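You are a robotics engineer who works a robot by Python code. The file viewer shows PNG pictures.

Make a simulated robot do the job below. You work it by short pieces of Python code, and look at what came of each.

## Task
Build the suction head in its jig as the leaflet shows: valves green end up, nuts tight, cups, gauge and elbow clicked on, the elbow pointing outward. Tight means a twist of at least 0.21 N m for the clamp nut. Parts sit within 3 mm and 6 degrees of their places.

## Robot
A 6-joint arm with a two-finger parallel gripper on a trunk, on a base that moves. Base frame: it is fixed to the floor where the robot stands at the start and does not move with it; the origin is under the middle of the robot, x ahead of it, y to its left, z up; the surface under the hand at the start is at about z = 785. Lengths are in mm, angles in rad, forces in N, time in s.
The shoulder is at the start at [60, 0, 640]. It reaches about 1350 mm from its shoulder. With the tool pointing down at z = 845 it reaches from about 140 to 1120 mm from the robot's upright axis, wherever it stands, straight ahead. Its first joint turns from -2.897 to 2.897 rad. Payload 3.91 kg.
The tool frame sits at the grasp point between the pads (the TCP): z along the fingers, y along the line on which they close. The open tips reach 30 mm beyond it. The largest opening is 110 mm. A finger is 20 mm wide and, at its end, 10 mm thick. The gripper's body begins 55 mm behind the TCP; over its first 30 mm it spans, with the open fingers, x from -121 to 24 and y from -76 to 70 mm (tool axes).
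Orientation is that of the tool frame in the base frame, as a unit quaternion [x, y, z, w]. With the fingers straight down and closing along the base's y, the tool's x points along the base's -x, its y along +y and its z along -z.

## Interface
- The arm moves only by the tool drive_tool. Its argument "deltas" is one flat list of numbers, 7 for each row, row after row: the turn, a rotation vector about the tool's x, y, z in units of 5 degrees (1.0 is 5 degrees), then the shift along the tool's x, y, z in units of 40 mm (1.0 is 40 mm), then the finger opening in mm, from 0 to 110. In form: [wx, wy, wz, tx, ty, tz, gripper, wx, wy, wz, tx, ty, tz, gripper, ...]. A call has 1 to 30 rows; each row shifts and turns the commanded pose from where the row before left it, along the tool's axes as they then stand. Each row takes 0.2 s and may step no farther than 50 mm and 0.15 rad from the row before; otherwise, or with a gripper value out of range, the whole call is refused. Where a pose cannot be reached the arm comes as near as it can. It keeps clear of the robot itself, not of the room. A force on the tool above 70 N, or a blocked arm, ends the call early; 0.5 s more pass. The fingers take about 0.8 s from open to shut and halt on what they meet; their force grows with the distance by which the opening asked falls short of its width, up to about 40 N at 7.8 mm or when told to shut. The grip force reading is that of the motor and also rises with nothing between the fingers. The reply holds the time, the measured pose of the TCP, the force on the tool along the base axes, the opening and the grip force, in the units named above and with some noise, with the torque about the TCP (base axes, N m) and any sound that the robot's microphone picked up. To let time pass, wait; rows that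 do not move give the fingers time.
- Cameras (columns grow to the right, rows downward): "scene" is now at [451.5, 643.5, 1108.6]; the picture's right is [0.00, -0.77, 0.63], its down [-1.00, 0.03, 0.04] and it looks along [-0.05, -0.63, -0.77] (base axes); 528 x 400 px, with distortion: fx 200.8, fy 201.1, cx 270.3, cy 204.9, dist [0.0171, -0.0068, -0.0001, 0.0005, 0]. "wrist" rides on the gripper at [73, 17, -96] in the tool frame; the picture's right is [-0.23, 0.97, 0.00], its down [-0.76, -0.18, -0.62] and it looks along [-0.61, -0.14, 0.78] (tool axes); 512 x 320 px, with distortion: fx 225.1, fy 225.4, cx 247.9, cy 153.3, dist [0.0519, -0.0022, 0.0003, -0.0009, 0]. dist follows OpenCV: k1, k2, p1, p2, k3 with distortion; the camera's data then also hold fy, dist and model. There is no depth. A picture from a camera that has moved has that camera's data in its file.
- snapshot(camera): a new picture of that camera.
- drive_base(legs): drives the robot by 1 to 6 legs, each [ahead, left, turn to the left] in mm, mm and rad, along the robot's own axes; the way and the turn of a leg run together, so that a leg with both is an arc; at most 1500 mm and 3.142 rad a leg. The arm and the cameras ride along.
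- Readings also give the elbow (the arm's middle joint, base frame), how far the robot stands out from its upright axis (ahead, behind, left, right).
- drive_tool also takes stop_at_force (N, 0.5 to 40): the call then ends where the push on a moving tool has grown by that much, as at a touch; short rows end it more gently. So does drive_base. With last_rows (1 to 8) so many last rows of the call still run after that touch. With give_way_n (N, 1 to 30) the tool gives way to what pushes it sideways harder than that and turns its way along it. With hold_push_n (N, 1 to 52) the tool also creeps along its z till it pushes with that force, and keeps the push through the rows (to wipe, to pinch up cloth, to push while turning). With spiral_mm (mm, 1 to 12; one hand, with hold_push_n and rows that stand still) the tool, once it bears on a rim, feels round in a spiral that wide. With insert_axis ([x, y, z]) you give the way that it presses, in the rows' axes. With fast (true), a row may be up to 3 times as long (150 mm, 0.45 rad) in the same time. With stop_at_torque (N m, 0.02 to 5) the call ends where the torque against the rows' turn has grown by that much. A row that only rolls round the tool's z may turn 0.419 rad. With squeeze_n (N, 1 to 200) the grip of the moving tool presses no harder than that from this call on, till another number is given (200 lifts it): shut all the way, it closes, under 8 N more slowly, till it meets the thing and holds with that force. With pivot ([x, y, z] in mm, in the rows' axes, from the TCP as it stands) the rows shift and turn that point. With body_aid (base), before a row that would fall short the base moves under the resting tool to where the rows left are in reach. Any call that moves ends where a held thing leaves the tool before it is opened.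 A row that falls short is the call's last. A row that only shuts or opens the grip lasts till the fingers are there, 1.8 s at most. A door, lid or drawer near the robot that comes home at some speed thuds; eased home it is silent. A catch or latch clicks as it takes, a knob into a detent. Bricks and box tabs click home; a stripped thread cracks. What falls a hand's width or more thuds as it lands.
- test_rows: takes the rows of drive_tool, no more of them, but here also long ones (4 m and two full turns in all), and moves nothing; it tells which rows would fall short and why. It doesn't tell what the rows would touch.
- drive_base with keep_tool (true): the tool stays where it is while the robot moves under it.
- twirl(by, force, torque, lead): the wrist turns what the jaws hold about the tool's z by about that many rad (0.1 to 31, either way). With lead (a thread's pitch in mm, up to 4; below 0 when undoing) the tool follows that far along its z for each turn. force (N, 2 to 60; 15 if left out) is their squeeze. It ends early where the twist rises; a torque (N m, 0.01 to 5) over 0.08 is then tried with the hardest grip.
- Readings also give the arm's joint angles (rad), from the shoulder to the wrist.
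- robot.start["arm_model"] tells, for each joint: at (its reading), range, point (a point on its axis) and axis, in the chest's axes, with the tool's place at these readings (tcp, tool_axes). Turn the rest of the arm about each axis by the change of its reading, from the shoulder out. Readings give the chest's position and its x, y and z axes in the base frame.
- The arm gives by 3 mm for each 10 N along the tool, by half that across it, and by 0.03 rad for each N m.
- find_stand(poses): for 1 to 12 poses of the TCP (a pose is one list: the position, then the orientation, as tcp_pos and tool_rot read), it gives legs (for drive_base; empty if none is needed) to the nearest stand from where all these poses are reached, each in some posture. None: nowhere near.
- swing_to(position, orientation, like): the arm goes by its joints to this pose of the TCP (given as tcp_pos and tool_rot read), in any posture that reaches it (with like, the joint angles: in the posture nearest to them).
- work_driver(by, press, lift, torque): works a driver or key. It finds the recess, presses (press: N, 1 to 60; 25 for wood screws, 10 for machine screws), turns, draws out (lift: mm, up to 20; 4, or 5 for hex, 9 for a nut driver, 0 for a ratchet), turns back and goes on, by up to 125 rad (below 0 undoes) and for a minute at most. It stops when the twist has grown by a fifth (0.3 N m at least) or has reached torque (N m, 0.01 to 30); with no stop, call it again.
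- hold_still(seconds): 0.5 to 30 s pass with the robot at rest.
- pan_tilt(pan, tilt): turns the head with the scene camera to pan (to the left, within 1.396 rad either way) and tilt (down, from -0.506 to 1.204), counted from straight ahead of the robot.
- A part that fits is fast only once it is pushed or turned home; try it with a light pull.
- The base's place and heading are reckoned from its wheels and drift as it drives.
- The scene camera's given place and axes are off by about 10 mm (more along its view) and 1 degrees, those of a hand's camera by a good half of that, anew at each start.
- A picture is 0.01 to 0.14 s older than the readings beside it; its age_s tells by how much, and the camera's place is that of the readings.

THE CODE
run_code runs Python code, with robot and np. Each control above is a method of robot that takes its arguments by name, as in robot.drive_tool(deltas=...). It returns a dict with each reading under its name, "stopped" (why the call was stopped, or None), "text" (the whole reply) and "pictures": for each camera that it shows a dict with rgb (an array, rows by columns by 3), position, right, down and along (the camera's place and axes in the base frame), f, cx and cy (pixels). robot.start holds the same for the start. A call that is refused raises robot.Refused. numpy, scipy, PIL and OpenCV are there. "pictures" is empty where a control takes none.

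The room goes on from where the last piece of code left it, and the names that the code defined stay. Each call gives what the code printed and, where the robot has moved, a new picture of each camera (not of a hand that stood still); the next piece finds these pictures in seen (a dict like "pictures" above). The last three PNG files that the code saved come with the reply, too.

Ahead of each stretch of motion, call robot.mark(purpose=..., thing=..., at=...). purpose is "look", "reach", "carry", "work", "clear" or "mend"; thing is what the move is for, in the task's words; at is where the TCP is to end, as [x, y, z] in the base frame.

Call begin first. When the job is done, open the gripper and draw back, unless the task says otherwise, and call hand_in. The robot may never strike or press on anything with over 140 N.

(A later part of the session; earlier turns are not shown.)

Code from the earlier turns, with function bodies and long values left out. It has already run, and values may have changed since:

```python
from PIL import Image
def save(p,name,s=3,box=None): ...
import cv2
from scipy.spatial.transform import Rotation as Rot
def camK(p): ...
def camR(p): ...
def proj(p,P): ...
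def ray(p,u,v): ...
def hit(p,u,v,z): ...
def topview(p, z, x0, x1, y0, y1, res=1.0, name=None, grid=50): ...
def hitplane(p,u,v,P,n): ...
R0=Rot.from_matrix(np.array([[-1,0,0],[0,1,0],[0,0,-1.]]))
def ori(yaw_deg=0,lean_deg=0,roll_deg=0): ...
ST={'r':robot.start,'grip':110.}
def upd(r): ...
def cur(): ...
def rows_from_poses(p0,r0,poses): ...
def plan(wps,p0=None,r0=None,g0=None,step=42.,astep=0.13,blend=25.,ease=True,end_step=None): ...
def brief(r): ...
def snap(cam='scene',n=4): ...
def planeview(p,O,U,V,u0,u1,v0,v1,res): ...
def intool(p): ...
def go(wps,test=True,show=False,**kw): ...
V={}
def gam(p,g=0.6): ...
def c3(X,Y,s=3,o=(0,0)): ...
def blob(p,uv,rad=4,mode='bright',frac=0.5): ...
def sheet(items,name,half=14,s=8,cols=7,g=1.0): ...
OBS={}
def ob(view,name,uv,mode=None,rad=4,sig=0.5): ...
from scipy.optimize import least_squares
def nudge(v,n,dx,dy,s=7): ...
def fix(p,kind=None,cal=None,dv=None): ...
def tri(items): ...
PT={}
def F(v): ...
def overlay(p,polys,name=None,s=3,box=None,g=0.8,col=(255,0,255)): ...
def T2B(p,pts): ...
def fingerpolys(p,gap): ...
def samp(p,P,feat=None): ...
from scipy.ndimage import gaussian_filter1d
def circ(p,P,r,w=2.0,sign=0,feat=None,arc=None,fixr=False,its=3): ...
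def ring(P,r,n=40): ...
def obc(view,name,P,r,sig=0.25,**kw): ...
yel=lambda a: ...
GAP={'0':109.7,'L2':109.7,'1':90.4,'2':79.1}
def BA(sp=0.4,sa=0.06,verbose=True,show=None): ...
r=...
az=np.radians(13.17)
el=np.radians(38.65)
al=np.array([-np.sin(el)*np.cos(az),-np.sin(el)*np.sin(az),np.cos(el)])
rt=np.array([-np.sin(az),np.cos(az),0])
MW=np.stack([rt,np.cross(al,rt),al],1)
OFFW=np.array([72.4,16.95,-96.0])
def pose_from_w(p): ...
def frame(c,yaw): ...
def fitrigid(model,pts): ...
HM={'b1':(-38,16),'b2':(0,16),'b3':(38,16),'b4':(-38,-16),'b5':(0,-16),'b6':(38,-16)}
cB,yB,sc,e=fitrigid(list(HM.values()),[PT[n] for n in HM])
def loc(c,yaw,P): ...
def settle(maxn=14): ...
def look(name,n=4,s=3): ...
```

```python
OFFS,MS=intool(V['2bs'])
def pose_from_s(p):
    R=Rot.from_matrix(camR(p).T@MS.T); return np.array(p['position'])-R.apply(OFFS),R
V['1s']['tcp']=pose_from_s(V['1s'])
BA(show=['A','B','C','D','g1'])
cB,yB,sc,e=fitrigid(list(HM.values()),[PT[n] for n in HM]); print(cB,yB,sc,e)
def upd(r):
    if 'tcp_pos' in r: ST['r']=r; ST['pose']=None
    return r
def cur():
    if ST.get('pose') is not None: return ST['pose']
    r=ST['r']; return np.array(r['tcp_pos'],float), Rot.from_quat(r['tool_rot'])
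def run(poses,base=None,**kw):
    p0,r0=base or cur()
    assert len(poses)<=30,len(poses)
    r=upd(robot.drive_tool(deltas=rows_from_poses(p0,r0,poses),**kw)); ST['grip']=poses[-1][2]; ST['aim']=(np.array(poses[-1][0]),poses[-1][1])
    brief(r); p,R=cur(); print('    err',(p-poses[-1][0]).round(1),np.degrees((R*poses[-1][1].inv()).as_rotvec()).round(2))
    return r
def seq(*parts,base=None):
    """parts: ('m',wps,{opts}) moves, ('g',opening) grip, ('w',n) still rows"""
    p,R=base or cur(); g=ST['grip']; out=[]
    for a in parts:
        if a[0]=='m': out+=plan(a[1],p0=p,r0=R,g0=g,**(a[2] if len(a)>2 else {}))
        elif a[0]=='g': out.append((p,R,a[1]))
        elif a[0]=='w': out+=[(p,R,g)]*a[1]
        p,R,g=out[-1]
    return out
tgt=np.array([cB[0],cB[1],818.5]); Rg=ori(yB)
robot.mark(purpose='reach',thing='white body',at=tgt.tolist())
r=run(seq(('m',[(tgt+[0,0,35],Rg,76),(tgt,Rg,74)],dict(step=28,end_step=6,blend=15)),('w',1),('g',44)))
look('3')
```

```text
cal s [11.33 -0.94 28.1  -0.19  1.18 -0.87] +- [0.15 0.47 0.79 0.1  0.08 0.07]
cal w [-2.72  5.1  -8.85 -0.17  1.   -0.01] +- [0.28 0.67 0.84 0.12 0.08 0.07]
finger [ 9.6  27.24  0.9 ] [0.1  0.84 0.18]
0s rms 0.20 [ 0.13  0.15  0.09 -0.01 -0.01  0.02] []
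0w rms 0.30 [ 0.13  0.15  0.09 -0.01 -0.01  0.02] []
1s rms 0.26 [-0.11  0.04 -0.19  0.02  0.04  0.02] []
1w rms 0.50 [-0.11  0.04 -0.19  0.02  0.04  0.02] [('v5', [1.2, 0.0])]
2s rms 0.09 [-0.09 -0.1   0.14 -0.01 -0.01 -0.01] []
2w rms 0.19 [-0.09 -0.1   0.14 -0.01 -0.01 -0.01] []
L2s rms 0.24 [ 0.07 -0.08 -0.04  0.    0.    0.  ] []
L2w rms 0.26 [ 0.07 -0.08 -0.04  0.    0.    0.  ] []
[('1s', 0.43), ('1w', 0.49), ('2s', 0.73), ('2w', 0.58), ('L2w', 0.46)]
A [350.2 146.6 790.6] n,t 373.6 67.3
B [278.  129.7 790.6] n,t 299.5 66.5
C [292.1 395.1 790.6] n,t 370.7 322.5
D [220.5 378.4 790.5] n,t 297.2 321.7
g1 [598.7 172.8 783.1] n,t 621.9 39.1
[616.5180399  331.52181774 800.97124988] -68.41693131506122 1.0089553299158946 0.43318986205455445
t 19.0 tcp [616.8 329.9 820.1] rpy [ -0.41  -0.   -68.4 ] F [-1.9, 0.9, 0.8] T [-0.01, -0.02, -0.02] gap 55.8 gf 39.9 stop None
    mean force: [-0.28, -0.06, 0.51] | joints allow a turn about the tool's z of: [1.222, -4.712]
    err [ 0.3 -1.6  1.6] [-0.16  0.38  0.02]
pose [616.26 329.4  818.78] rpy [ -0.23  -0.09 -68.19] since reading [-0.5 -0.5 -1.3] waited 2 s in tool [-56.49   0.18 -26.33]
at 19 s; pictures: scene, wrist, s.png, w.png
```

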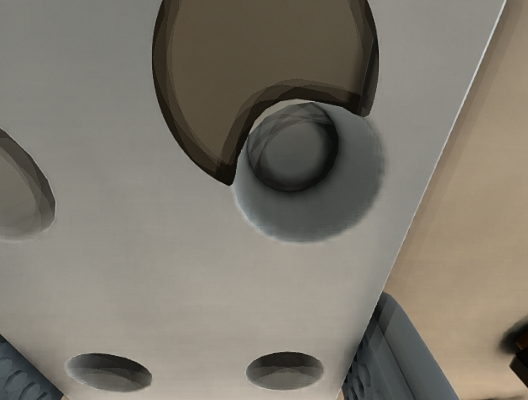

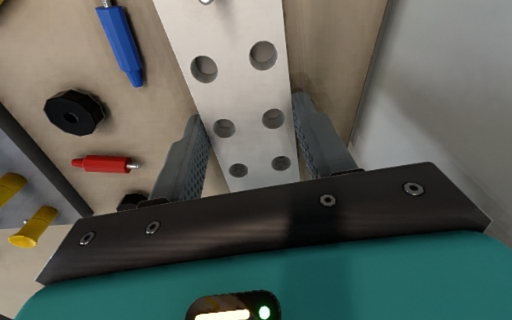

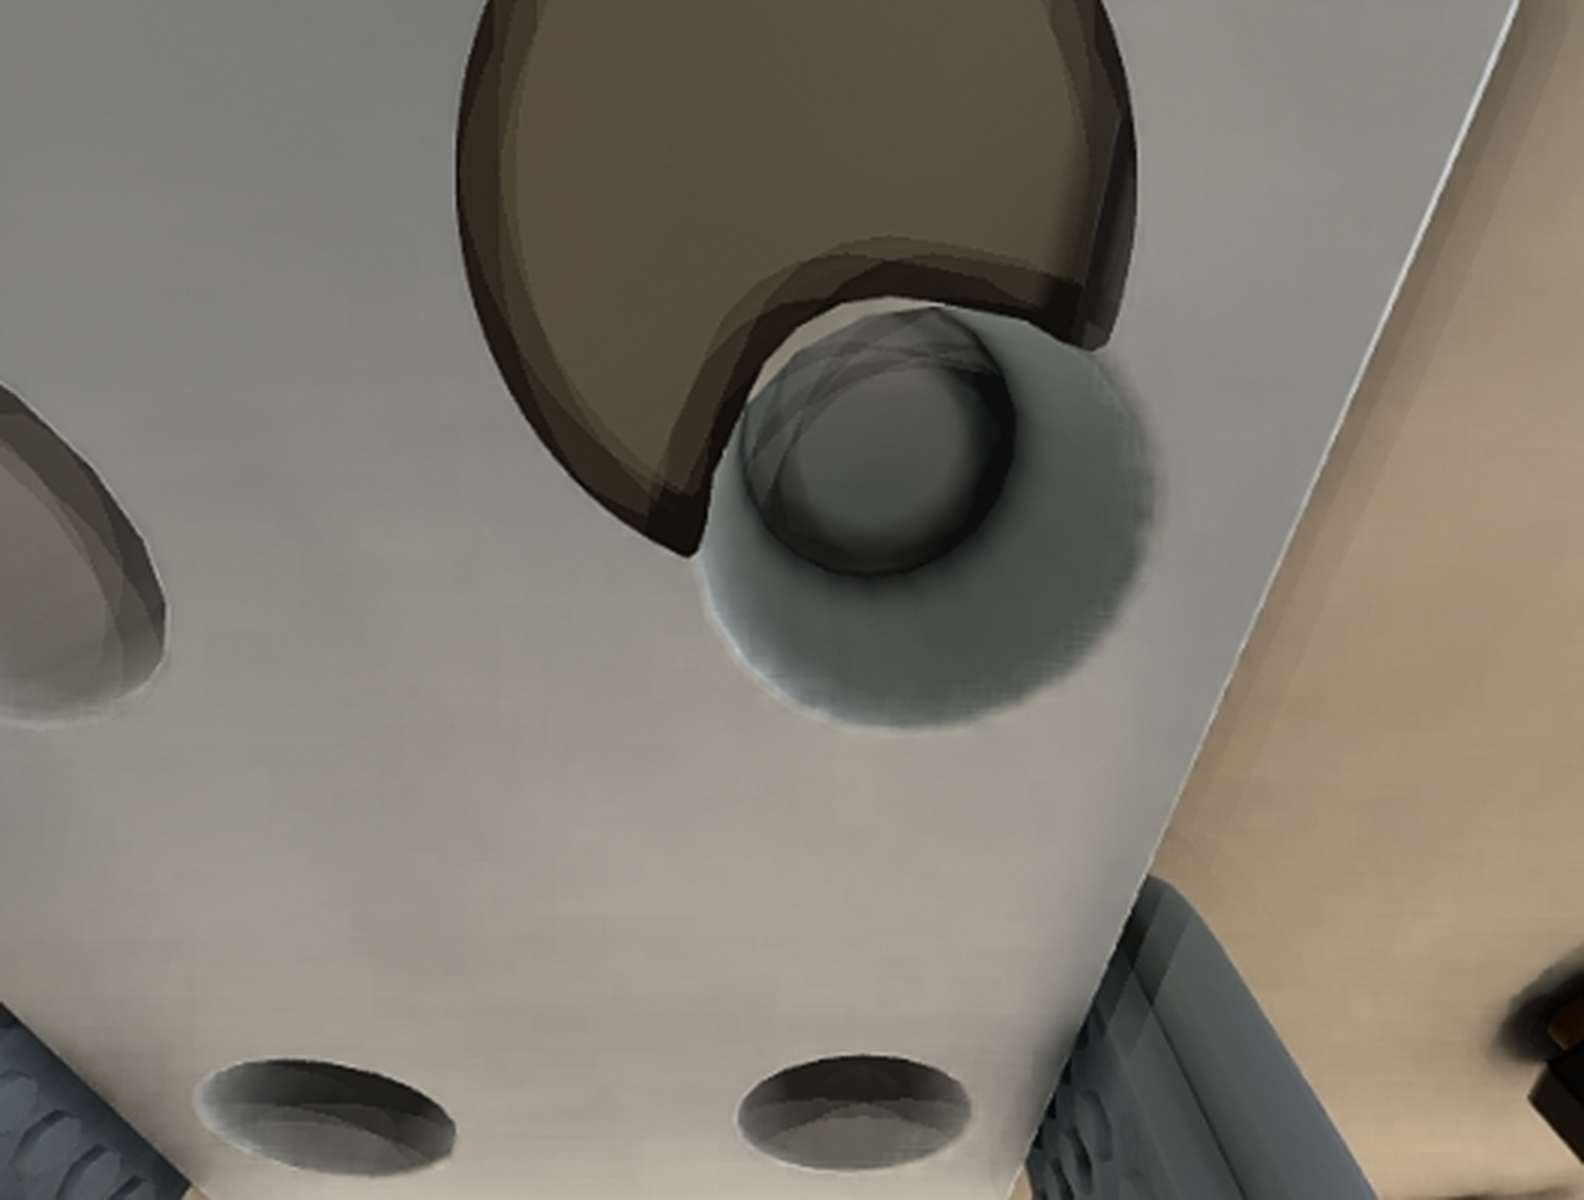

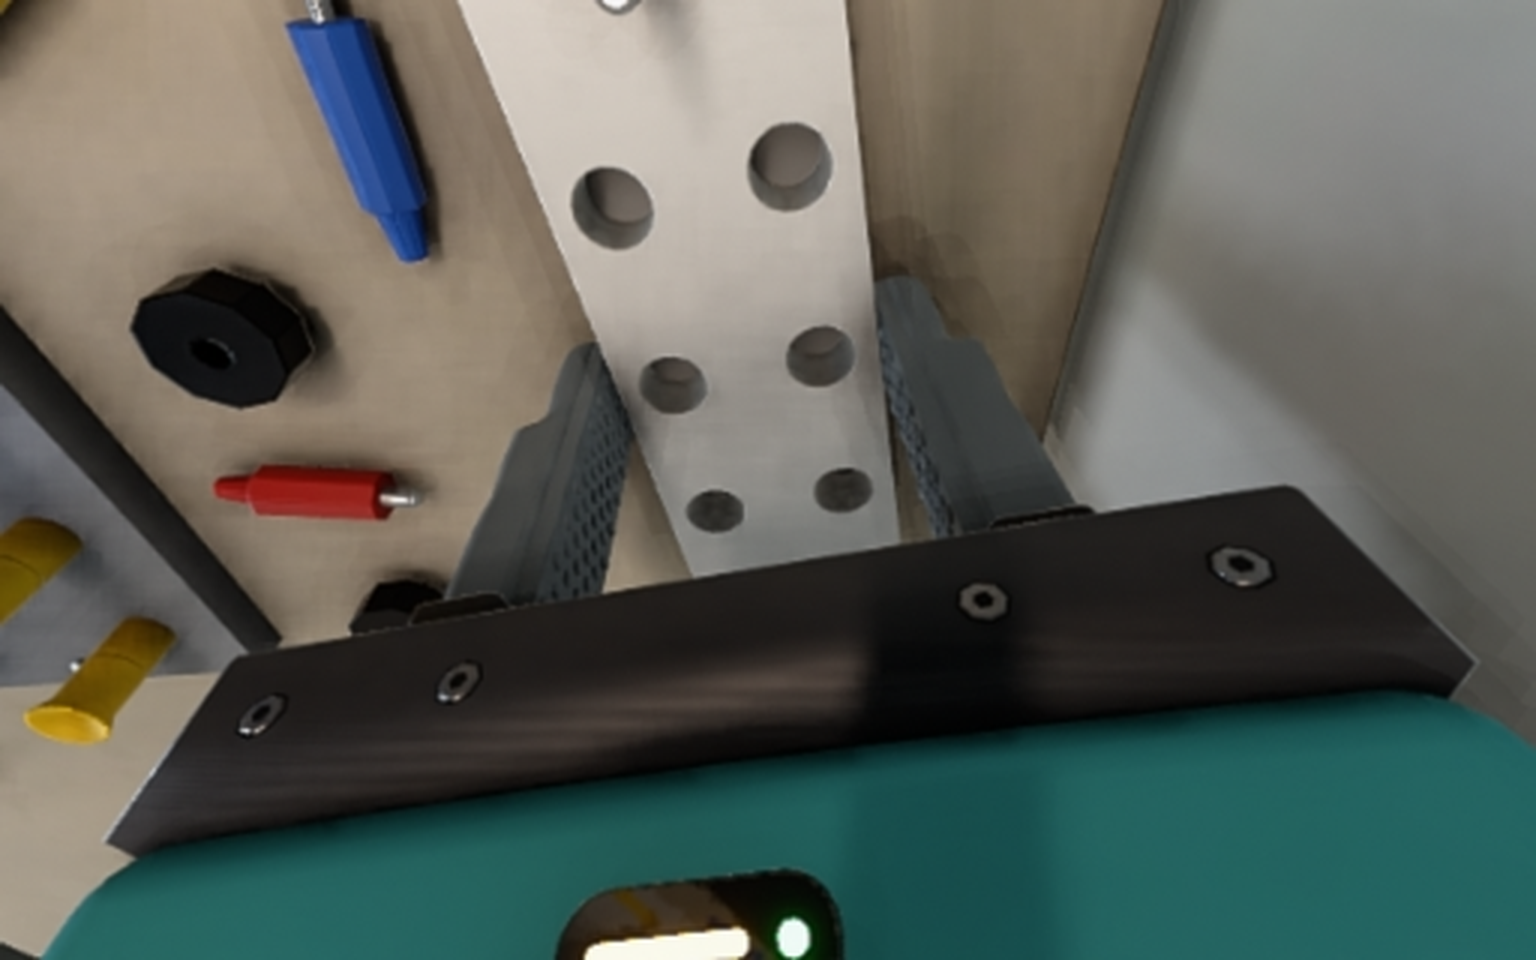

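```python
print(r['pictures'].keys())
rd=(np.array(r['tcp_pos']),Rot.from_quat(r['tool_rot']))
for nm,d in (('reply',r['pictures']),('seen',seen)):
    if 'wrist' in d:
        t,R=pose_from_w(d['wrist']); print(nm,'w',(t-rd[0]).round(2),(R*rd[1].inv()).as_rotvec(degrees=True).round(2))
    if 'scene' in d:
        t,R=pose_from_s(d['scene']); print(nm,'s',(t-rd[0]).round(2),(R*rd[1].inv()).as_rotvec(degrees=True).round(2))
t,R=pose_from_s(V['3s']); print('3s',(t-rd[0]).round(2),(R*rd[1].inv()).as_rotvec(degrees=True).round(2))
t,R=pose_from_w(V['3w']); print('3w',(t-rd[0]).round(2),(R*rd[1].inv()).as_rotvec(degrees=True).round(2))
print(r['chest position'],r['chest axes'],r['head pan, tilt'],r['joint angles'])
q=fix(V['3w']); pts=[]
for n,(x,y) in HM.items():
    c=circ(q,frame(cB,yB)([x,y,0]),7.2,w=3,sign=1); pts.append(c[0]); print(n,c[0].round(2),round(c[1],2),round(c[2],2))
c3_,y3,sc,e=fitrigid(list(HM.values()),pts); print(c3_,y3,sc,e)
t,R=V['3w']['tcp']; print('in tool',R.inv().apply(c3_-t))
```

```text
dict_keys([])
seen w [-0.54 -0.5  -1.32] [-0.01 -0.2   0.21]
seen s [ 0.09  0.76 -1.42] [ 0.04 -0.05  0.26]
3s [ 0.09  0.76 -1.42] [ 0.04 -0.05  0.26]
3w [-0.54 -0.5  -1.32] [-0.01 -0.2   0.21]
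[62.2, 1.1, 638.6] [[1.0, 0.0, -0.0031], [-0.0001, 1.0, -0.0014], [0.0031, 0.0014, 1.0]] [0.0, 0.497] [-0.536, 0.143, 0.0, 1.871, -0.002, 1.131, 1.728]
b1 [617.   371.26 800.97] 7.26 0.05
b2 [630.92 335.73 800.97] 7.19 0.05
b3 [645.07 300.24 800.97] 7.17 0.06
b4 [587.03 359.36 800.97] 7.22 0.03
b5 [601.14 323.91 800.97] 7.21 0.06
b6 [615.16 288.51 800.97] 7.18 0.07
[616.05254743 329.83605753 800.97124988] -68.39660047468875 1.0039574042230417 0.20005786154722927
in tool [ 0.51223811  0.03656851 17.81266714]
at 19 s; pictures: none, as the robot has not moved
```

```python
def mul(A,B): return (A[0]+A[1].apply(B[0]),A[1]*B[1])
def inv(A): return (-A[1].inv().apply(A[0]),A[1].inv())
def rpy(p,e): return (np.array(p,float),Rot.from_euler('xyz',e,degrees=True)*R0)
def dif(A,B): return np.r_[A[0]-B[0],(A[1]*B[1].inv()).as_rotvec(degrees=True)].round(2)
RD={'0':(np.array(robot.start['tcp_pos']),Rot.from_quat(robot.start['tool_rot'])),'L2':(np.array([-22.3,777.2,916.2]),Rot.from_quat([-0.109,0.956,0.031,0.272])),
    '1':rpy([308.7,230.2,975],[0.43,0.2,-77.09]),'2':rpy([606.7,344.9,889.4],[-0.09,-0.06,-68.65]),'3':rd}
aims={'L2':(np.array([-22,778,915.]),ori(13,32)),'1':(np.array([310,230,975.]),ori(-77)),'2':(np.array([607,345,890.]),ori(-68.5)),'3':(tgt,Rg)}
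bases={'L2':RD['0'],'1':RD['L2'],'2':RD['1'],'3':V['2bw']['tcp']}
c=(RD['0'][0],R0)
for s in ('L2','1','2','3'):
    c=mul(mul(c,inv(bases[s])),aims[s])
    print(s,'cmd-aim',dif(c,aims[s])); print('   read-aim',dif(RD[s],aims[s])); print('   wrist-aim',dif(pose_from_w(V[s+'w']),aims[s]))
    if s!='L2': print('   scene-aim',dif(pose_from_s(V[s+'s']),aims[s]))
```

```text
L2 cmd-aim [ 0.29 -0.29 -0.87 -0.11 -0.11 -0.  ]
   read-aim [-0.3  -0.8   1.2  -0.05  0.23  0.01]
   wrist-aim [-0.05 -0.82  1.14 -0.17  0.2   0.09]
1 cmd-aim [ 0.15  0.52  0.5  -0.06 -0.34 -0.01]
   read-aim [-1.3   0.2   0.    0.29 -0.37 -0.09]
   wrist-aim [ 0.18 -1.62  2.09  0.32 -0.38 -0.1 ]
   scene-aim [-0.03  0.41  0.19  0.4  -0.37  0.05]
2 cmd-aim [ 1.24  0.22 -0.36 -0.35  0.03  0.08]
   read-aim [-0.3  -0.1  -0.6  -0.09  0.06 -0.15]
   wrist-aim [ 0.27  0.41 -0.77  0.06 -0.02 -0.09]
   scene-aim [ 0.27  0.41 -0.77  0.06 -0.02 -0.09]
3 cmd-aim [ 0.96 -0.67  0.51 -0.41  0.05  0.17]
   read-aim [ 0.28 -1.62  1.6  -0.16  0.38  0.02]
   wrist-aim [-0.25 -2.12  0.28 -0.17  0.18  0.23]
   scene-aim [ 0.37 -0.86  0.18 -0.12  0.33  0.28]
at 19 s; pictures: none, as the robot has not moved
```

```python
OFFS=np.array([-57.2,-0.1,-26.4]); MS=Rot.from_matrix(np.array([[0,np.cos(0.497),np.sin(0.497)],[-1,0,0],[0,-np.sin(0.497),np.cos(0.497)]])).as_matrix()
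def avgpose(ps,w=None):
    w=np.ones(len(ps)) if w is None else np.array(w,float)
    return (np.average([p[0] for p in ps],0,weights=w),Rot.concatenate([p[1] for p in ps]).mean(weights=w))
TRK=np.array([-0.85,-0.6,0,0.33,0.1,0.0])
def plus(A,d): return (A[0]+d[:3],Rot.from_rotvec(d[3:],degrees=True)*A[1])
def setpose(p,T):
    off,M=(OFFS,MS) if p['rgb'].shape[1]==528 else (OFFW,MW)
    if 'raw' not in p: p['raw']={k:p[k] for k in ('position','right','down','along')}
    p['position']=T[0]+T[1].apply(off); p['right'],p['down'],p['along']=(T[1].as_matrix()@M).T; p['tcp']=T
c=(RD['0'][0],R0); CM={}
for s in ('L2','1','2','3'):
    c=mul(mul(c,inv(bases[s])),aims[s]); CM[s]=c
for s in ('1','2','3'):
    T=avgpose([plus(CM[s],TRK),RD[s],pose_from_w(V[s+'w']),pose_from_s(V[s+'s'])],[1.5,1,1,1]); print(s,dif(T,aims[s]))
    setpose(V[s+'w'],T); setpose(V[s+'s'],T)
for s in ('0','L2'):
    T=avgpose([RD[s],pose_from_w(V[s+'w'])]); setpose(V[s+'w'],T); V[s+'s']['tcp']=T
for k in list(OBS):
    if k[0] in ('0s','L2s'): OBS[k]=(OBS[k][0],max(OBS[k][1],0.7))
ST['cmd']=CM['3']; ST['pose']=V['3w']['tcp']
def reading(): r=ST['r']; return np.array(r['tcp_pos'],float), Rot.from_quat(r['tool_rot'])
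def run(poses,base=None,**kw):
    b=base or cur()
    assert len(poses)<=30,len(poses)
    r=upd(robot.drive_tool(deltas=rows_from_poses(*b,poses),**kw)); ST['grip']=poses[-1][2]; aim=(np.array(poses[-1][0]),poses[-1][1]); ST['aim']=aim
    brief(r); print('    read-aim',dif(reading(),aim))
    if r.get('stopped') or 'hold_push_n' in kw or 'give_way_n' in kw: ST['cmd']=None
    elif ST['cmd'] is not None:
        ST['cmd']=mul(mul(ST['cmd'],inv(b)),aim); ST['pose']=avgpose([plus(ST['cmd'],TRK),reading()],[2,1])
    return r
def look(name,n=4,s=3,free=True):
    settle(6)
    a=snap('scene',n); b=snap('wrist',n); src=[reading(),pose_from_w(b),pose_from_s(a)]; T=avgpose(src)
    msg='spread %s'%np.ptp([x[0] for x in src],axis=0).round(1)
    if ST['cmd'] is not None and free:
        d=dif(T,ST['cmd']); msg+=' meas-cmd %s'%d
        TRK[:]=TRK+0.35*(d-TRK); T=avgpose([T,plus(ST['cmd'],TRK)],[1,1])
    elif ST['cmd'] is None and free: ST['cmd']=plus(T,-TRK)
    setpose(a,T);setpose(b,T); V[name+'s']=a; V[name+'w']=b; GAP[name]=ST['r']['finger_gap']; ST['pose']=T
    print('pose',T[0].round(2),'rpy',(T[1]*R0.inv()).as_euler('xyz',degrees=True).round(2),msg)
    if s:
        save(a,'s.png',s); save(b,'w.png',s)
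BA(sp=0.5,sa=0.08,show=['A','B','C','D','g1','v1','v6','h1','h2','b1'])
cB,yB,sc,e=fitrigid(list(HM.values()),[PT[n] for n in HM]); print(cB,yB,sc,e)
JM={'A':(127.7,37),'B':(127.7,-37),'C':(-127.7,37),'D':(-127.7,-37)}
cJ,yJ,sc,e=fitrigid(list(JM.values()),[PT[n] for n in JM]); print('jig',cJ,yJ,sc,e)
def locview(p,c,yaw,z,x0,x1,y0,y1,res,grid=10,g=0.8):
    R=Rot.from_euler('z',yaw,degrees=True); q=dict(p); q['rgb']=gam(p,g)
    im=np.ascontiguousarray(planeview(q,np.array([c[0],c[1],z]),R.apply([1,0,0]),R.apply([0,1,0]),x0,x1,y0,y1,res))
    for x in np.arange(np.ceil(x0/grid)*grid,x1,grid):
        for y in np.arange(np.ceil(y0/grid)*grid,y1,grid):
            cv2.drawMarker(im,(int(round((x-x0)/res)),int(round((y1-y)/res))),(255,0,255),cv2.MARKER_CROSS,5,1)
        cv2.putText(im,str(int(x)),(int((x-x0)/res)-10,12),0,0.4,(255,0,255),1)
    for y in np.arange(np.ceil(y0/grid)*grid,y1,grid): cv2.putText(im,str(int(y)),(2,int((y1-y)/res)+4),0,0.4,(255,0,255),1)
    return im
Image.fromarray(np.hstack([locview(F('1s'),cJ,yJ,z,80,140,-50,50,0.12) for z in (789.5,799.5)]+[locview(F('1w'),cJ,yJ,799.5,80,140,-50,50,0.12)])).save('a.png')
Image.fromarray(np.hstack([locview(F('1s'),cJ,yJ,z,-140,-80,-50,50,0.12) for z in (789.5,799.5)]+[locview(F('0s'),cJ,yJ,799.5,-140,-80,-50,50,0.12)])).save('b.png')
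```

```text
1 [-0.64 -0.34  0.68  0.29 -0.33 -0.06]
2 [ 0.04 -0.08 -0.59 -0.03  0.05 -0.07]
3 [-0.02 -1.56  0.63 -0.15  0.25  0.15]
cal s [12.24 -1.19 28.3  -0.24  1.1  -0.69] +- [0.16 0.54 0.9  0.12 0.09 0.07]
cal w [-2.76  3.95 -8.46 -0.54  0.95  0.25] +- [0.3  0.74 0.92 0.12 0.09 0.08]
finger [ 9.59 27.41  0.76] [0.1  0.96 0.19]
0s rms 0.21 [ 0.02  0.06  0.14 -0.01  0.01  0.01] []
0w rms 0.35 [ 0.02  0.06  0.14 -0.01  0.01  0.01] [('g2', [-1.0, -0.1])]
1s rms 0.26 [-0.16  0.11 -0.    0.01  0.02  0.03] []
1w rms 0.53 [-0.16  0.11 -0.    0.01  0.02  0.03] [('v4', [1.1, 0.4]), ('v5', [1.6, 0.6])]
2s rms 0.07 [-0.03 -0.16 -0.21  0.02 -0.03 -0.  ] []
2w rms 0.12 [-0.03 -0.16 -0.21  0.02 -0.03 -0.  ] []
L2s rms 0.23 [ 0.17 -0.02  0.06 -0.01 -0.01  0.03] []
L2w rms 0.10 [ 0.17 -0.02  0.06 -0.01 -0.01  0.03] []
[('1s', 0.4), ('1w', 0.55), ('2s', 0.73), ('2w', 0.68), ('L2w', 0.46)]
A [349.2 145.9 790.3] n,t 372.5 66.9
B [276.8 129.2 790.3] n,t 298.2 66.2
C [292.1 395.7 790.3] n,t 370.8 323.1
D [220.2 378.8 790.3] n,t 297.0 322.2
b1 [617.2 372.1 801.5] n,t 683.1 229.7
g1 [597.3 171.9 783.1] n,t 620.4 38.6
h1 [356.1 479.8 799.4] n,t 451.5 391.4
h2 [219.6 448.  799.4] n,t 311.4 389.8
v1 [362.2 392.3 810.8] n,t 438.5 304.6
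v6 [406.8 198.1 810.8] n,t 440.0 105.3
[616.16536586 330.89703133 801.45345045] -68.52602698995722 0.999850620645029 0.0405307814688598
jig [284.57493082 262.42145592 790.28241513] -77.1465581603904 1.002567828240759 0.5765811585083043
at 19 s; pictures: a.png, b.png
```

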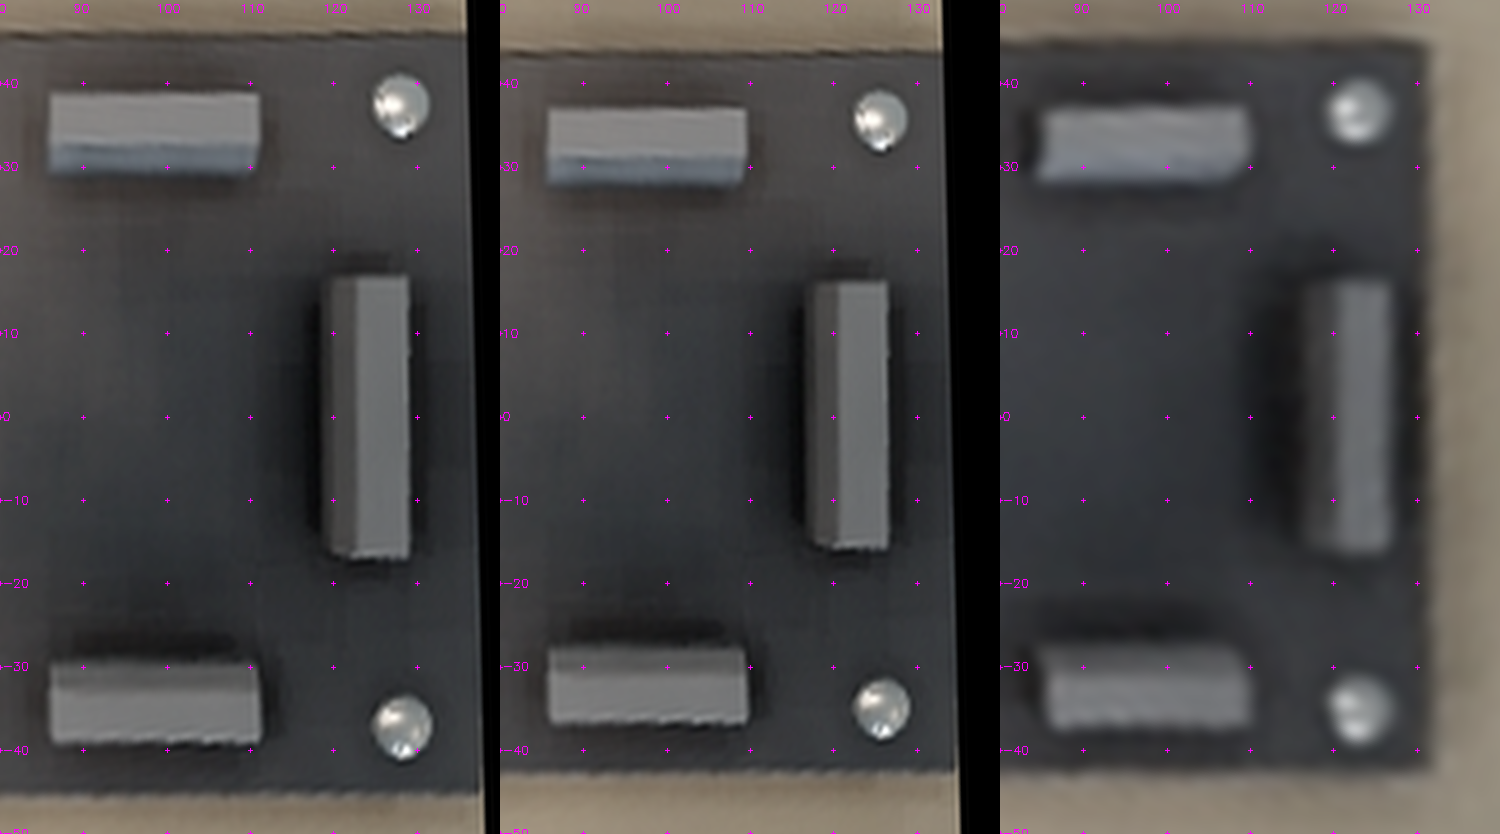

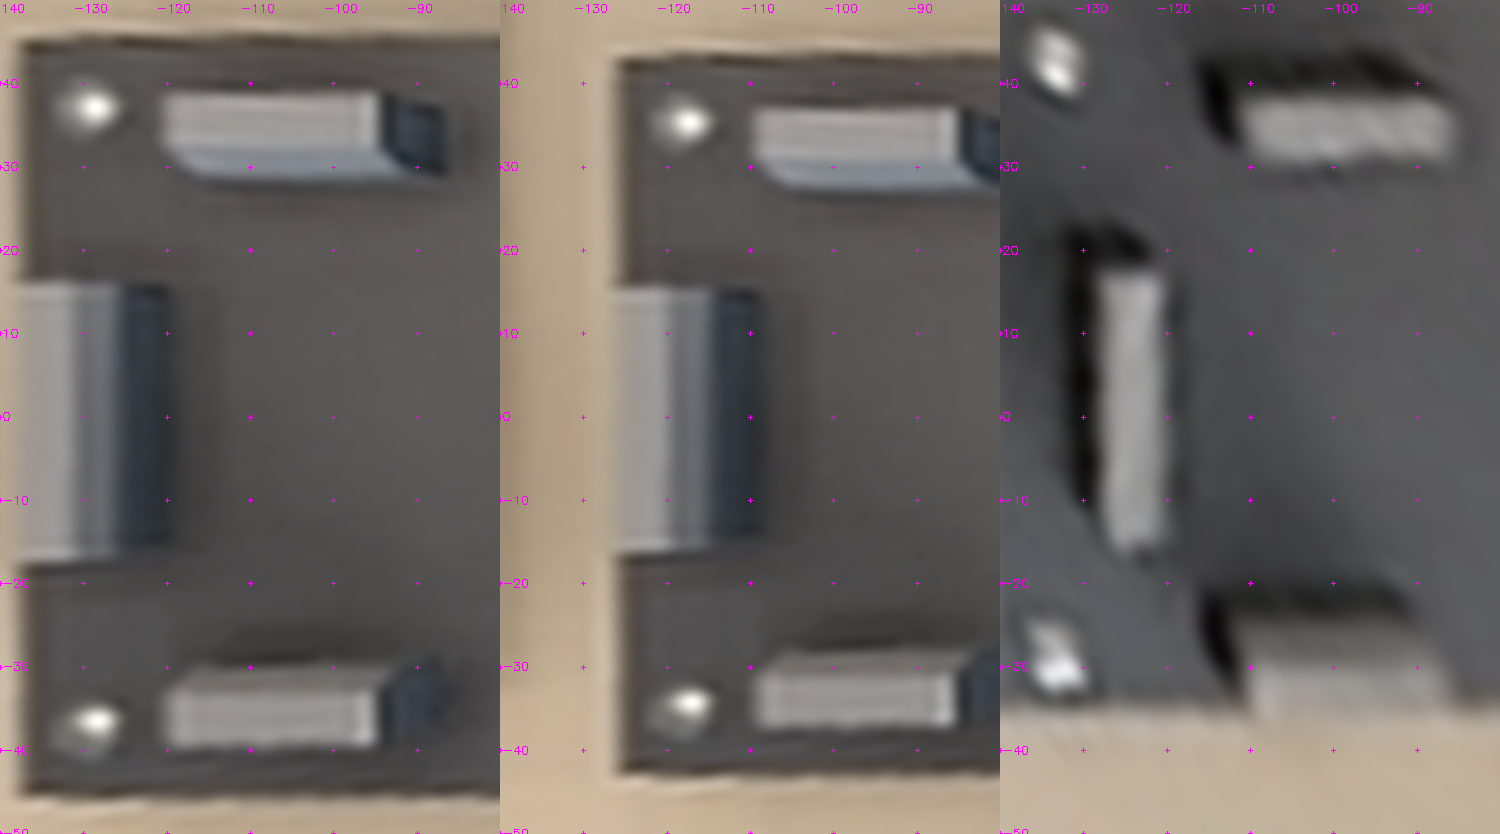

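```python
def blockfit(q,c,yaw,names=HM,r=7.2,w=3,verbose=False):
    pts=[];mod=[]
    for n in names:
        x,y=HM[n]; cc=circ(q,frame(c,yaw)([x,y,0]),r,w=w,sign=1)
        if cc is None: continue
        pts.append(cc[0]);mod.append((x,y))
        if verbose: print(n,cc[0].round(2),round(cc[1],2),round(cc[2],2))
    return fitrigid(mod,pts)
q=fix(V['3w']); c3_,y3,sc,e=blockfit(q,cB,yB); print(c3_,y3,sc,e)
T=V['3w']['tcp']; HB=mul(inv(T),(c3_,Rot.from_euler('z',y3,degrees=True))); print('in hand',HB[0],(HB[1]*R0).as_rotvec(degrees=True))
def toolfor(c,yaw,H): return mul((np.array(c,float),Rot.from_euler('z',yaw,degrees=True)),inv(H))
hov=toolfor([cJ[0],cJ[1],826.5],yJ,HB); print(hov[0])
p0,r0=cur()
robot.mark(purpose='carry',thing='white body',at=hov[0].tolist())
r=run(seq(('m',[(p0+[-3,-1,72],r0,44),(hov[0]+[0,0,48],hov[1],44),(hov[0],hov[1],44)],dict(step=38,end_step=6,blend=32)),('w',1)))
look('4')
```

```text
[616.15898516 330.61720985 801.45345045] -68.74024099880266 1.0013263512214294 0.12087948350746913
in hand [ 0.74889922  0.01317999 17.67918023] [-0.28674762  0.05135321  0.47120867]
[284.81729598 261.72515133 844.17967353]
t 22.7 tcp [283.6 261.6 844.4] rpy [ -0.27  -0.21 -76.93] F [-0.6, 0.9, -1.8] T [0.0, 0.01, -0.01] gap 55.8 gf 39.9 stop None
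    joints allow a turn about the tool's z of: [0.698, -5.061]
    read-aim [-1.22 -0.13  0.22 -0.16 -0.05 -0.25]
pose [284.14 261.68 843.5 ] rpy [ -0.26  -0.11 -76.84] spread [0.5 0.5 1.5] meas-cmd [-1.96 -1.03  0.46  0.14  0.19 -0.28]
at 23 s; pictures: scene, wrist, s.png, w.png
```

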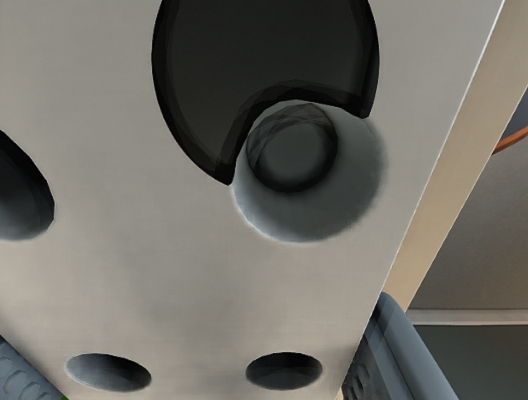

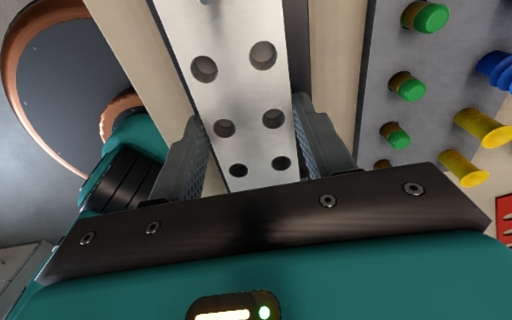

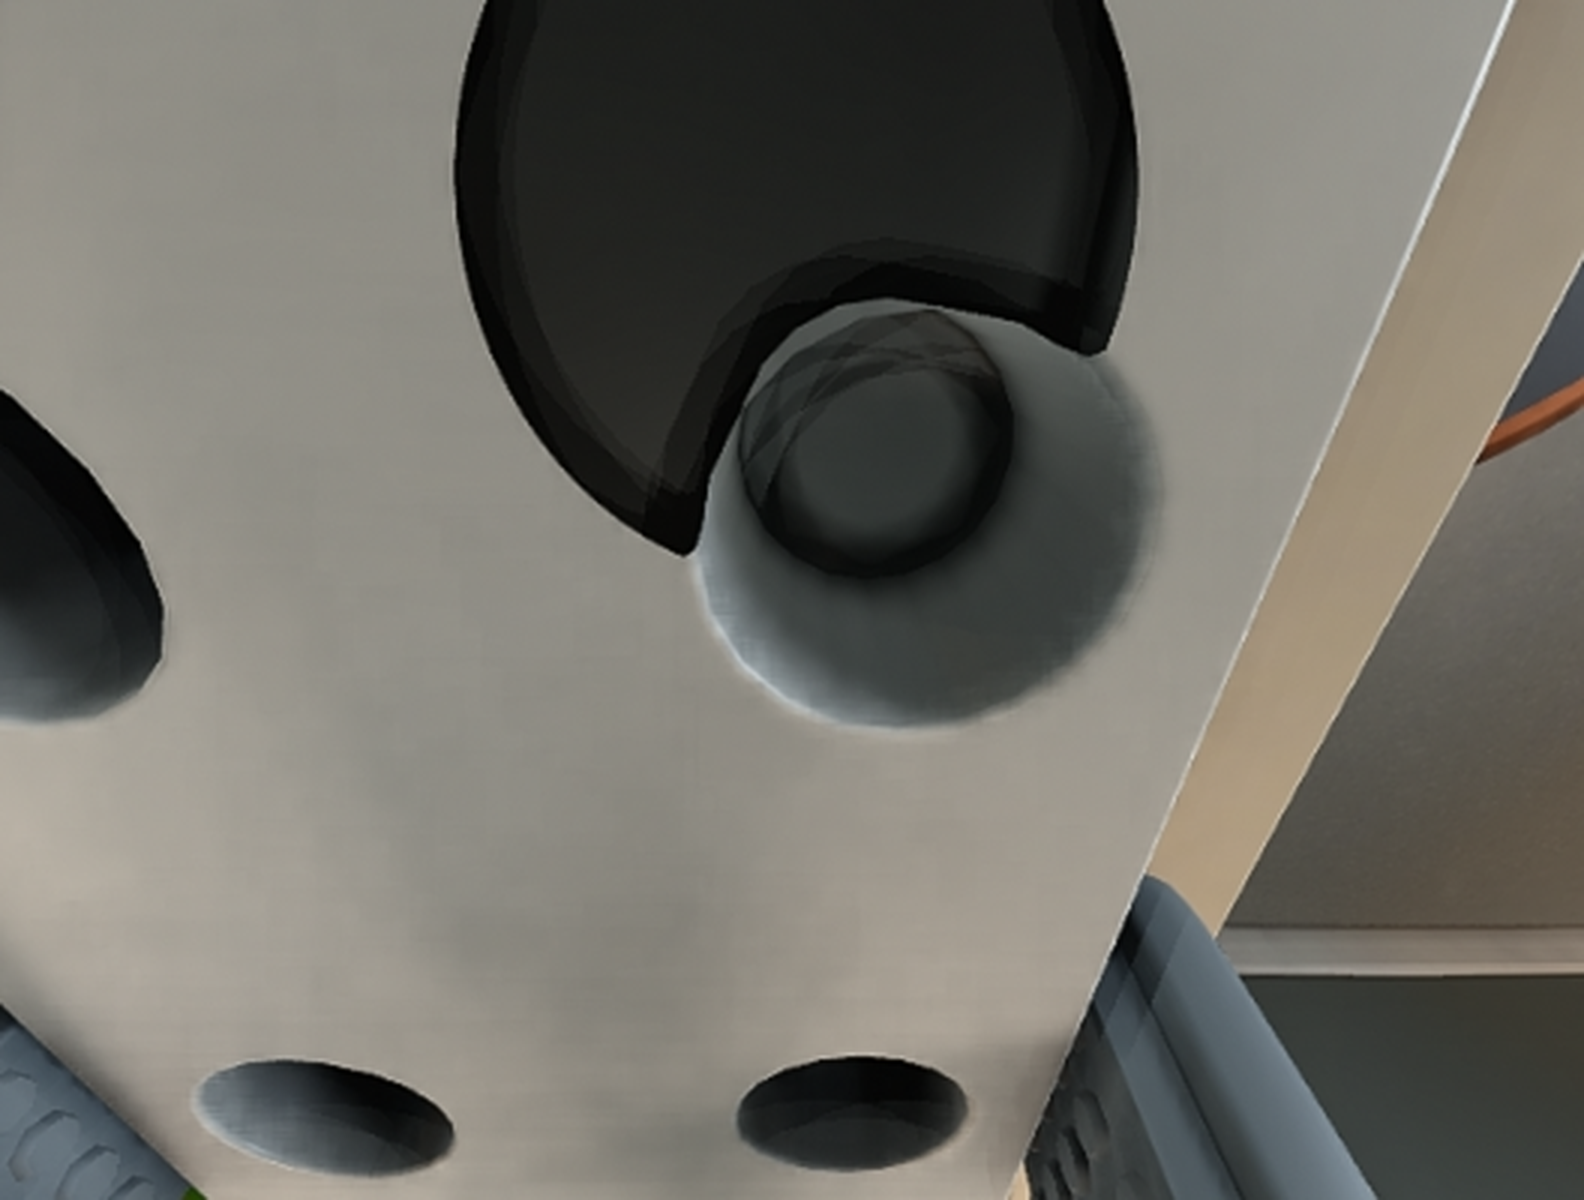

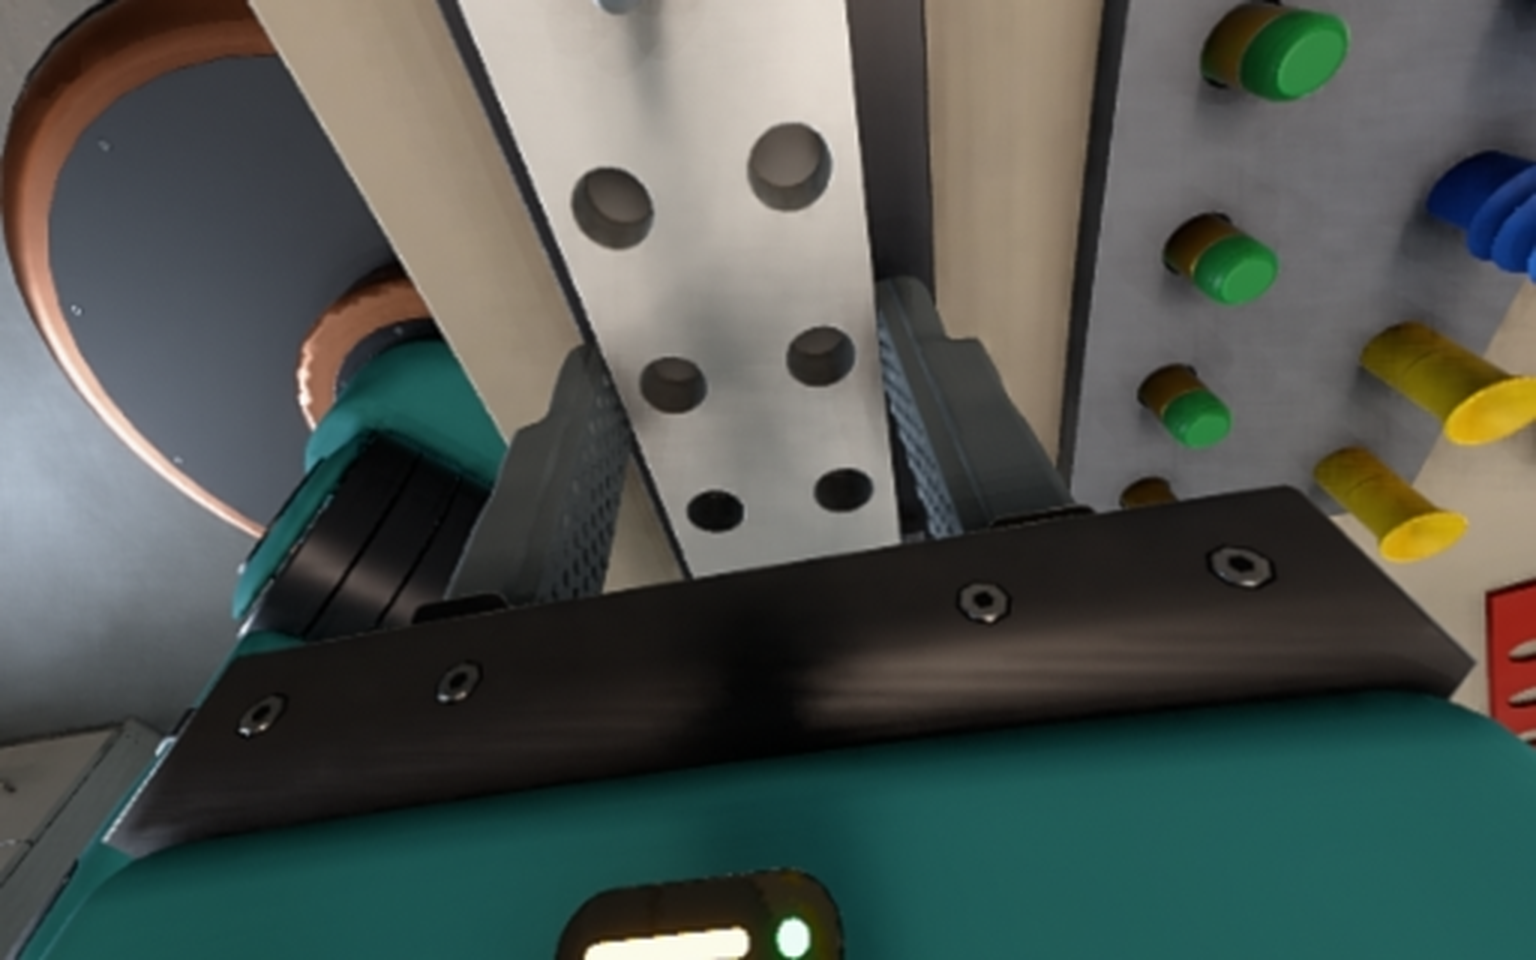

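```python
def edgeline(p,A,B,w=3.0,n=25,sign=0,feat=None):
    """edge points near the level segment A-B; offsets along the left normal"""
    A=np.array(A,float);B=np.array(B,float); d=(B-A)/np.linalg.norm(B-A); nr=np.array([-d[1],d[0],0])
    C=np.linspace(A,B,n); px=np.linalg.norm(C.mean(0)-p['position'])/p['f']
    ts=np.linspace(-w-px,w+px,101); dr=ts[1]-ts[0]
    a,ok=samp(p,C[:,None,:]+ts[None,:,None]*nr,feat)
    g=gaussian_filter1d(a,max(0.35*px/dr,1),axis=1,order=1)
    m=(np.linalg.norm(g,axis=2) if g.ndim==3 else np.abs(g)) if sign==0 else sign*(g.mean(2) if g.ndim==3 else g)
    m[:,np.abs(ts)>w]=0
    off=[]
    for mm in m:
        k=mm.argmax(); ww=np.maximum(mm-0.7*mm[k],0)*(np.abs(ts-ts[k])<1.5*px); off.append((ts*ww).sum()/max(ww.sum(),1e-9))
    off=np.array(off); s=np.linspace(0,1,n); good=ok.all(1)
    f=least_squares(lambda x:(x[0]*(1-s)+x[1]*s-off)[good],[np.median(off)]*2,loss='cauchy',f_scale=0.3*px)
    return f.x,float(np.median(np.abs(f.fun)))
J=frame([cJ[0],cJ[1],0],yJ); q=fix(V['4w'])
for v,qq,xa,xb in (('1s',F('1s'),-110,80),('1w',F('1w'),0,120),('4w',q,-65,-15)):
    for y in (45,-45):
        print(v,y,edgeline(qq,J([xa,y,789.5]),J([xb,y,789.5]),w=2.5,sign=np.sign(y)))
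grn=lambda a:a[...,1]-0.5*(a[...,0]+a[...,2])
for n in ('v3','v4','v5'):
    for v,qq in (('1s',F('1s')),('4w',q)):
        c=circ(qq,PT[n],5.0,w=1.2,sign=-1,feat=lambda a:a[...,1]); print(n,v,loc(cJ,yJ,c[0]).round(2),round(c[1],2),round(c[2],2))
T=V['4w']['tcp']; Bk=mul(T,HB); print('block in jig frame',loc(cJ,yJ,Bk[0]),Bk[1].as_euler('xyz',degrees=True)-[0,0,yJ])
overlay(q,[J([(-100,45,789.5),(100,45,789.5)]),J([(-100,-45,789.5),(100,-45,789.5)])]+[ring(PT[n],5) for n in ('v3','v4','v5')]+[ring(PT[n],9) for n in ('y1','y2')],'a.png',4,(120,0,512,200));
```

```text
1s 45 (array([0.86340409, 1.26400304]), 0.13085838266350813)
1s -45 (array([-0.89852548, -0.5974645 ]), 0.07271212213344602)
1w 45 (array([1.0365371 , 1.02507916]), 0.14232978143022856)
1w -45 (array([-0.41510572, -0.31451444]), 0.0998716832848991)
4w 45 (array([1.47892466, 1.59479342]), 0.05951540107410158)
4w -45 (array([0.28006674, 0.55622706]), 0.03944222962115085)
v3 1s [-31.55 105.01  20.55] 5.01 0.2
v3 4w [-29.69 106.21  20.55] 4.77 0.07
v4 1s [  8.67 105.26  20.54] 4.8 0.1
v4 4w [ 10.93 105.94  20.54] 5.14 0.14
v5 1s [ 49.08 105.43  20.56] 4.73 0.11
v5 4w [ 51.83 105.89  20.56] 5.15 0.14
block in jig frame [-0.08956849 -0.66230808 35.53780903] [ 0.02744794 -0.06393036 -0.15994269]
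at 23 s; pictures: a.png
```

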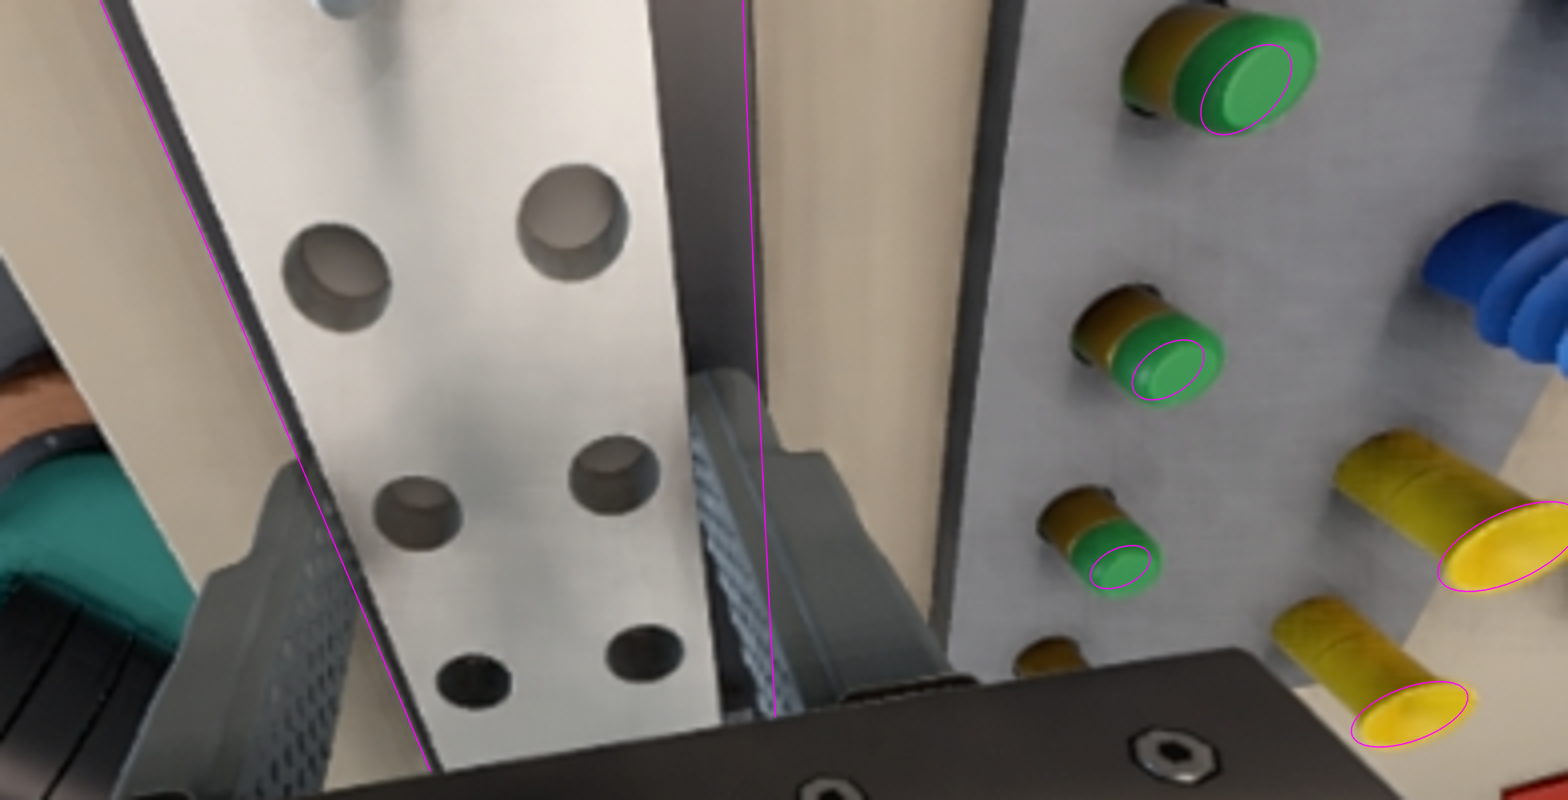

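```python
cT=J([0.2,1.05,0]); A1=toolfor([cT[0],cT[1],822],yJ+0.15,HB); A2=toolfor([cT[0],cT[1],806],yJ+0.15,HB)
robot.mark(purpose='carry',thing='white body',at=(A2[0]+[0,0,3]).tolist())
r=run(seq(('m',[(A1[0],A1[1],44),(A2[0],A2[1],44)],dict(step=3.5,ease=False,blend=1))),stop_at_force=7)
look('5',s=0,free=False)
Bk=mul(V['5w']['tcp'],HB); print('block top',Bk[0],loc(cJ,yJ,Bk[0]),Bk[1].as_euler('xyz',degrees=True)-[0,0,yJ])
q=fix(V['5w'])
for y in (45,-45): print(y,edgeline(q,J([-65,y,789.5]),J([-15,y,789.5]),w=2.5,sign=np.sign(y)))
print(blockfit(q,Bk[0],yJ))
save(V['5w'],'w.png',3)
```

```text
t 24.5 tcp [285.2 261.8 829.1] rpy [ -0.43  -0.19 -76.6 ] F [0.0, 3.8, -2.3] T [0.24, 0.03, -0.03] gap 55.8 gf 39.7 stop stopped in row 6: the force on the tool changed by as much as was asked; the commanded pose now lies on the row's line, as far along as the tool got
    joints allow a turn about the tool's z of: [0.698, -5.061] | stopped in row 6: the force on the tool changed by as much as was asked; the commanded pose now lies on the row's line, as far along as the tool got
    read-aim [-0.69  0.04  5.42 -0.17  0.11 -0.08]
pose [285.25 261.82 829.04] rpy [ -0.42  -0.16 -76.63] spread [0.1 0.1 0.1]
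block top [284.97178462 262.47473912 811.36081197] [ 0.03633524  0.39876283 21.07839685] [-0.13251952 -0.1070886   0.04687218]
45 (array([1.03230816, 0.98065899]), 0.04907391229658359)
-45 (array([0.03551111, 0.31853615]), 0.03299516807075695)
(array([285.01810465, 262.42459182, 811.36081197]), np.float64(-77.07460133411057), np.float64(1.008001372062482), np.float64(0.5116727618126475))
at 25 s; pictures: scene, wrist, w.png
```

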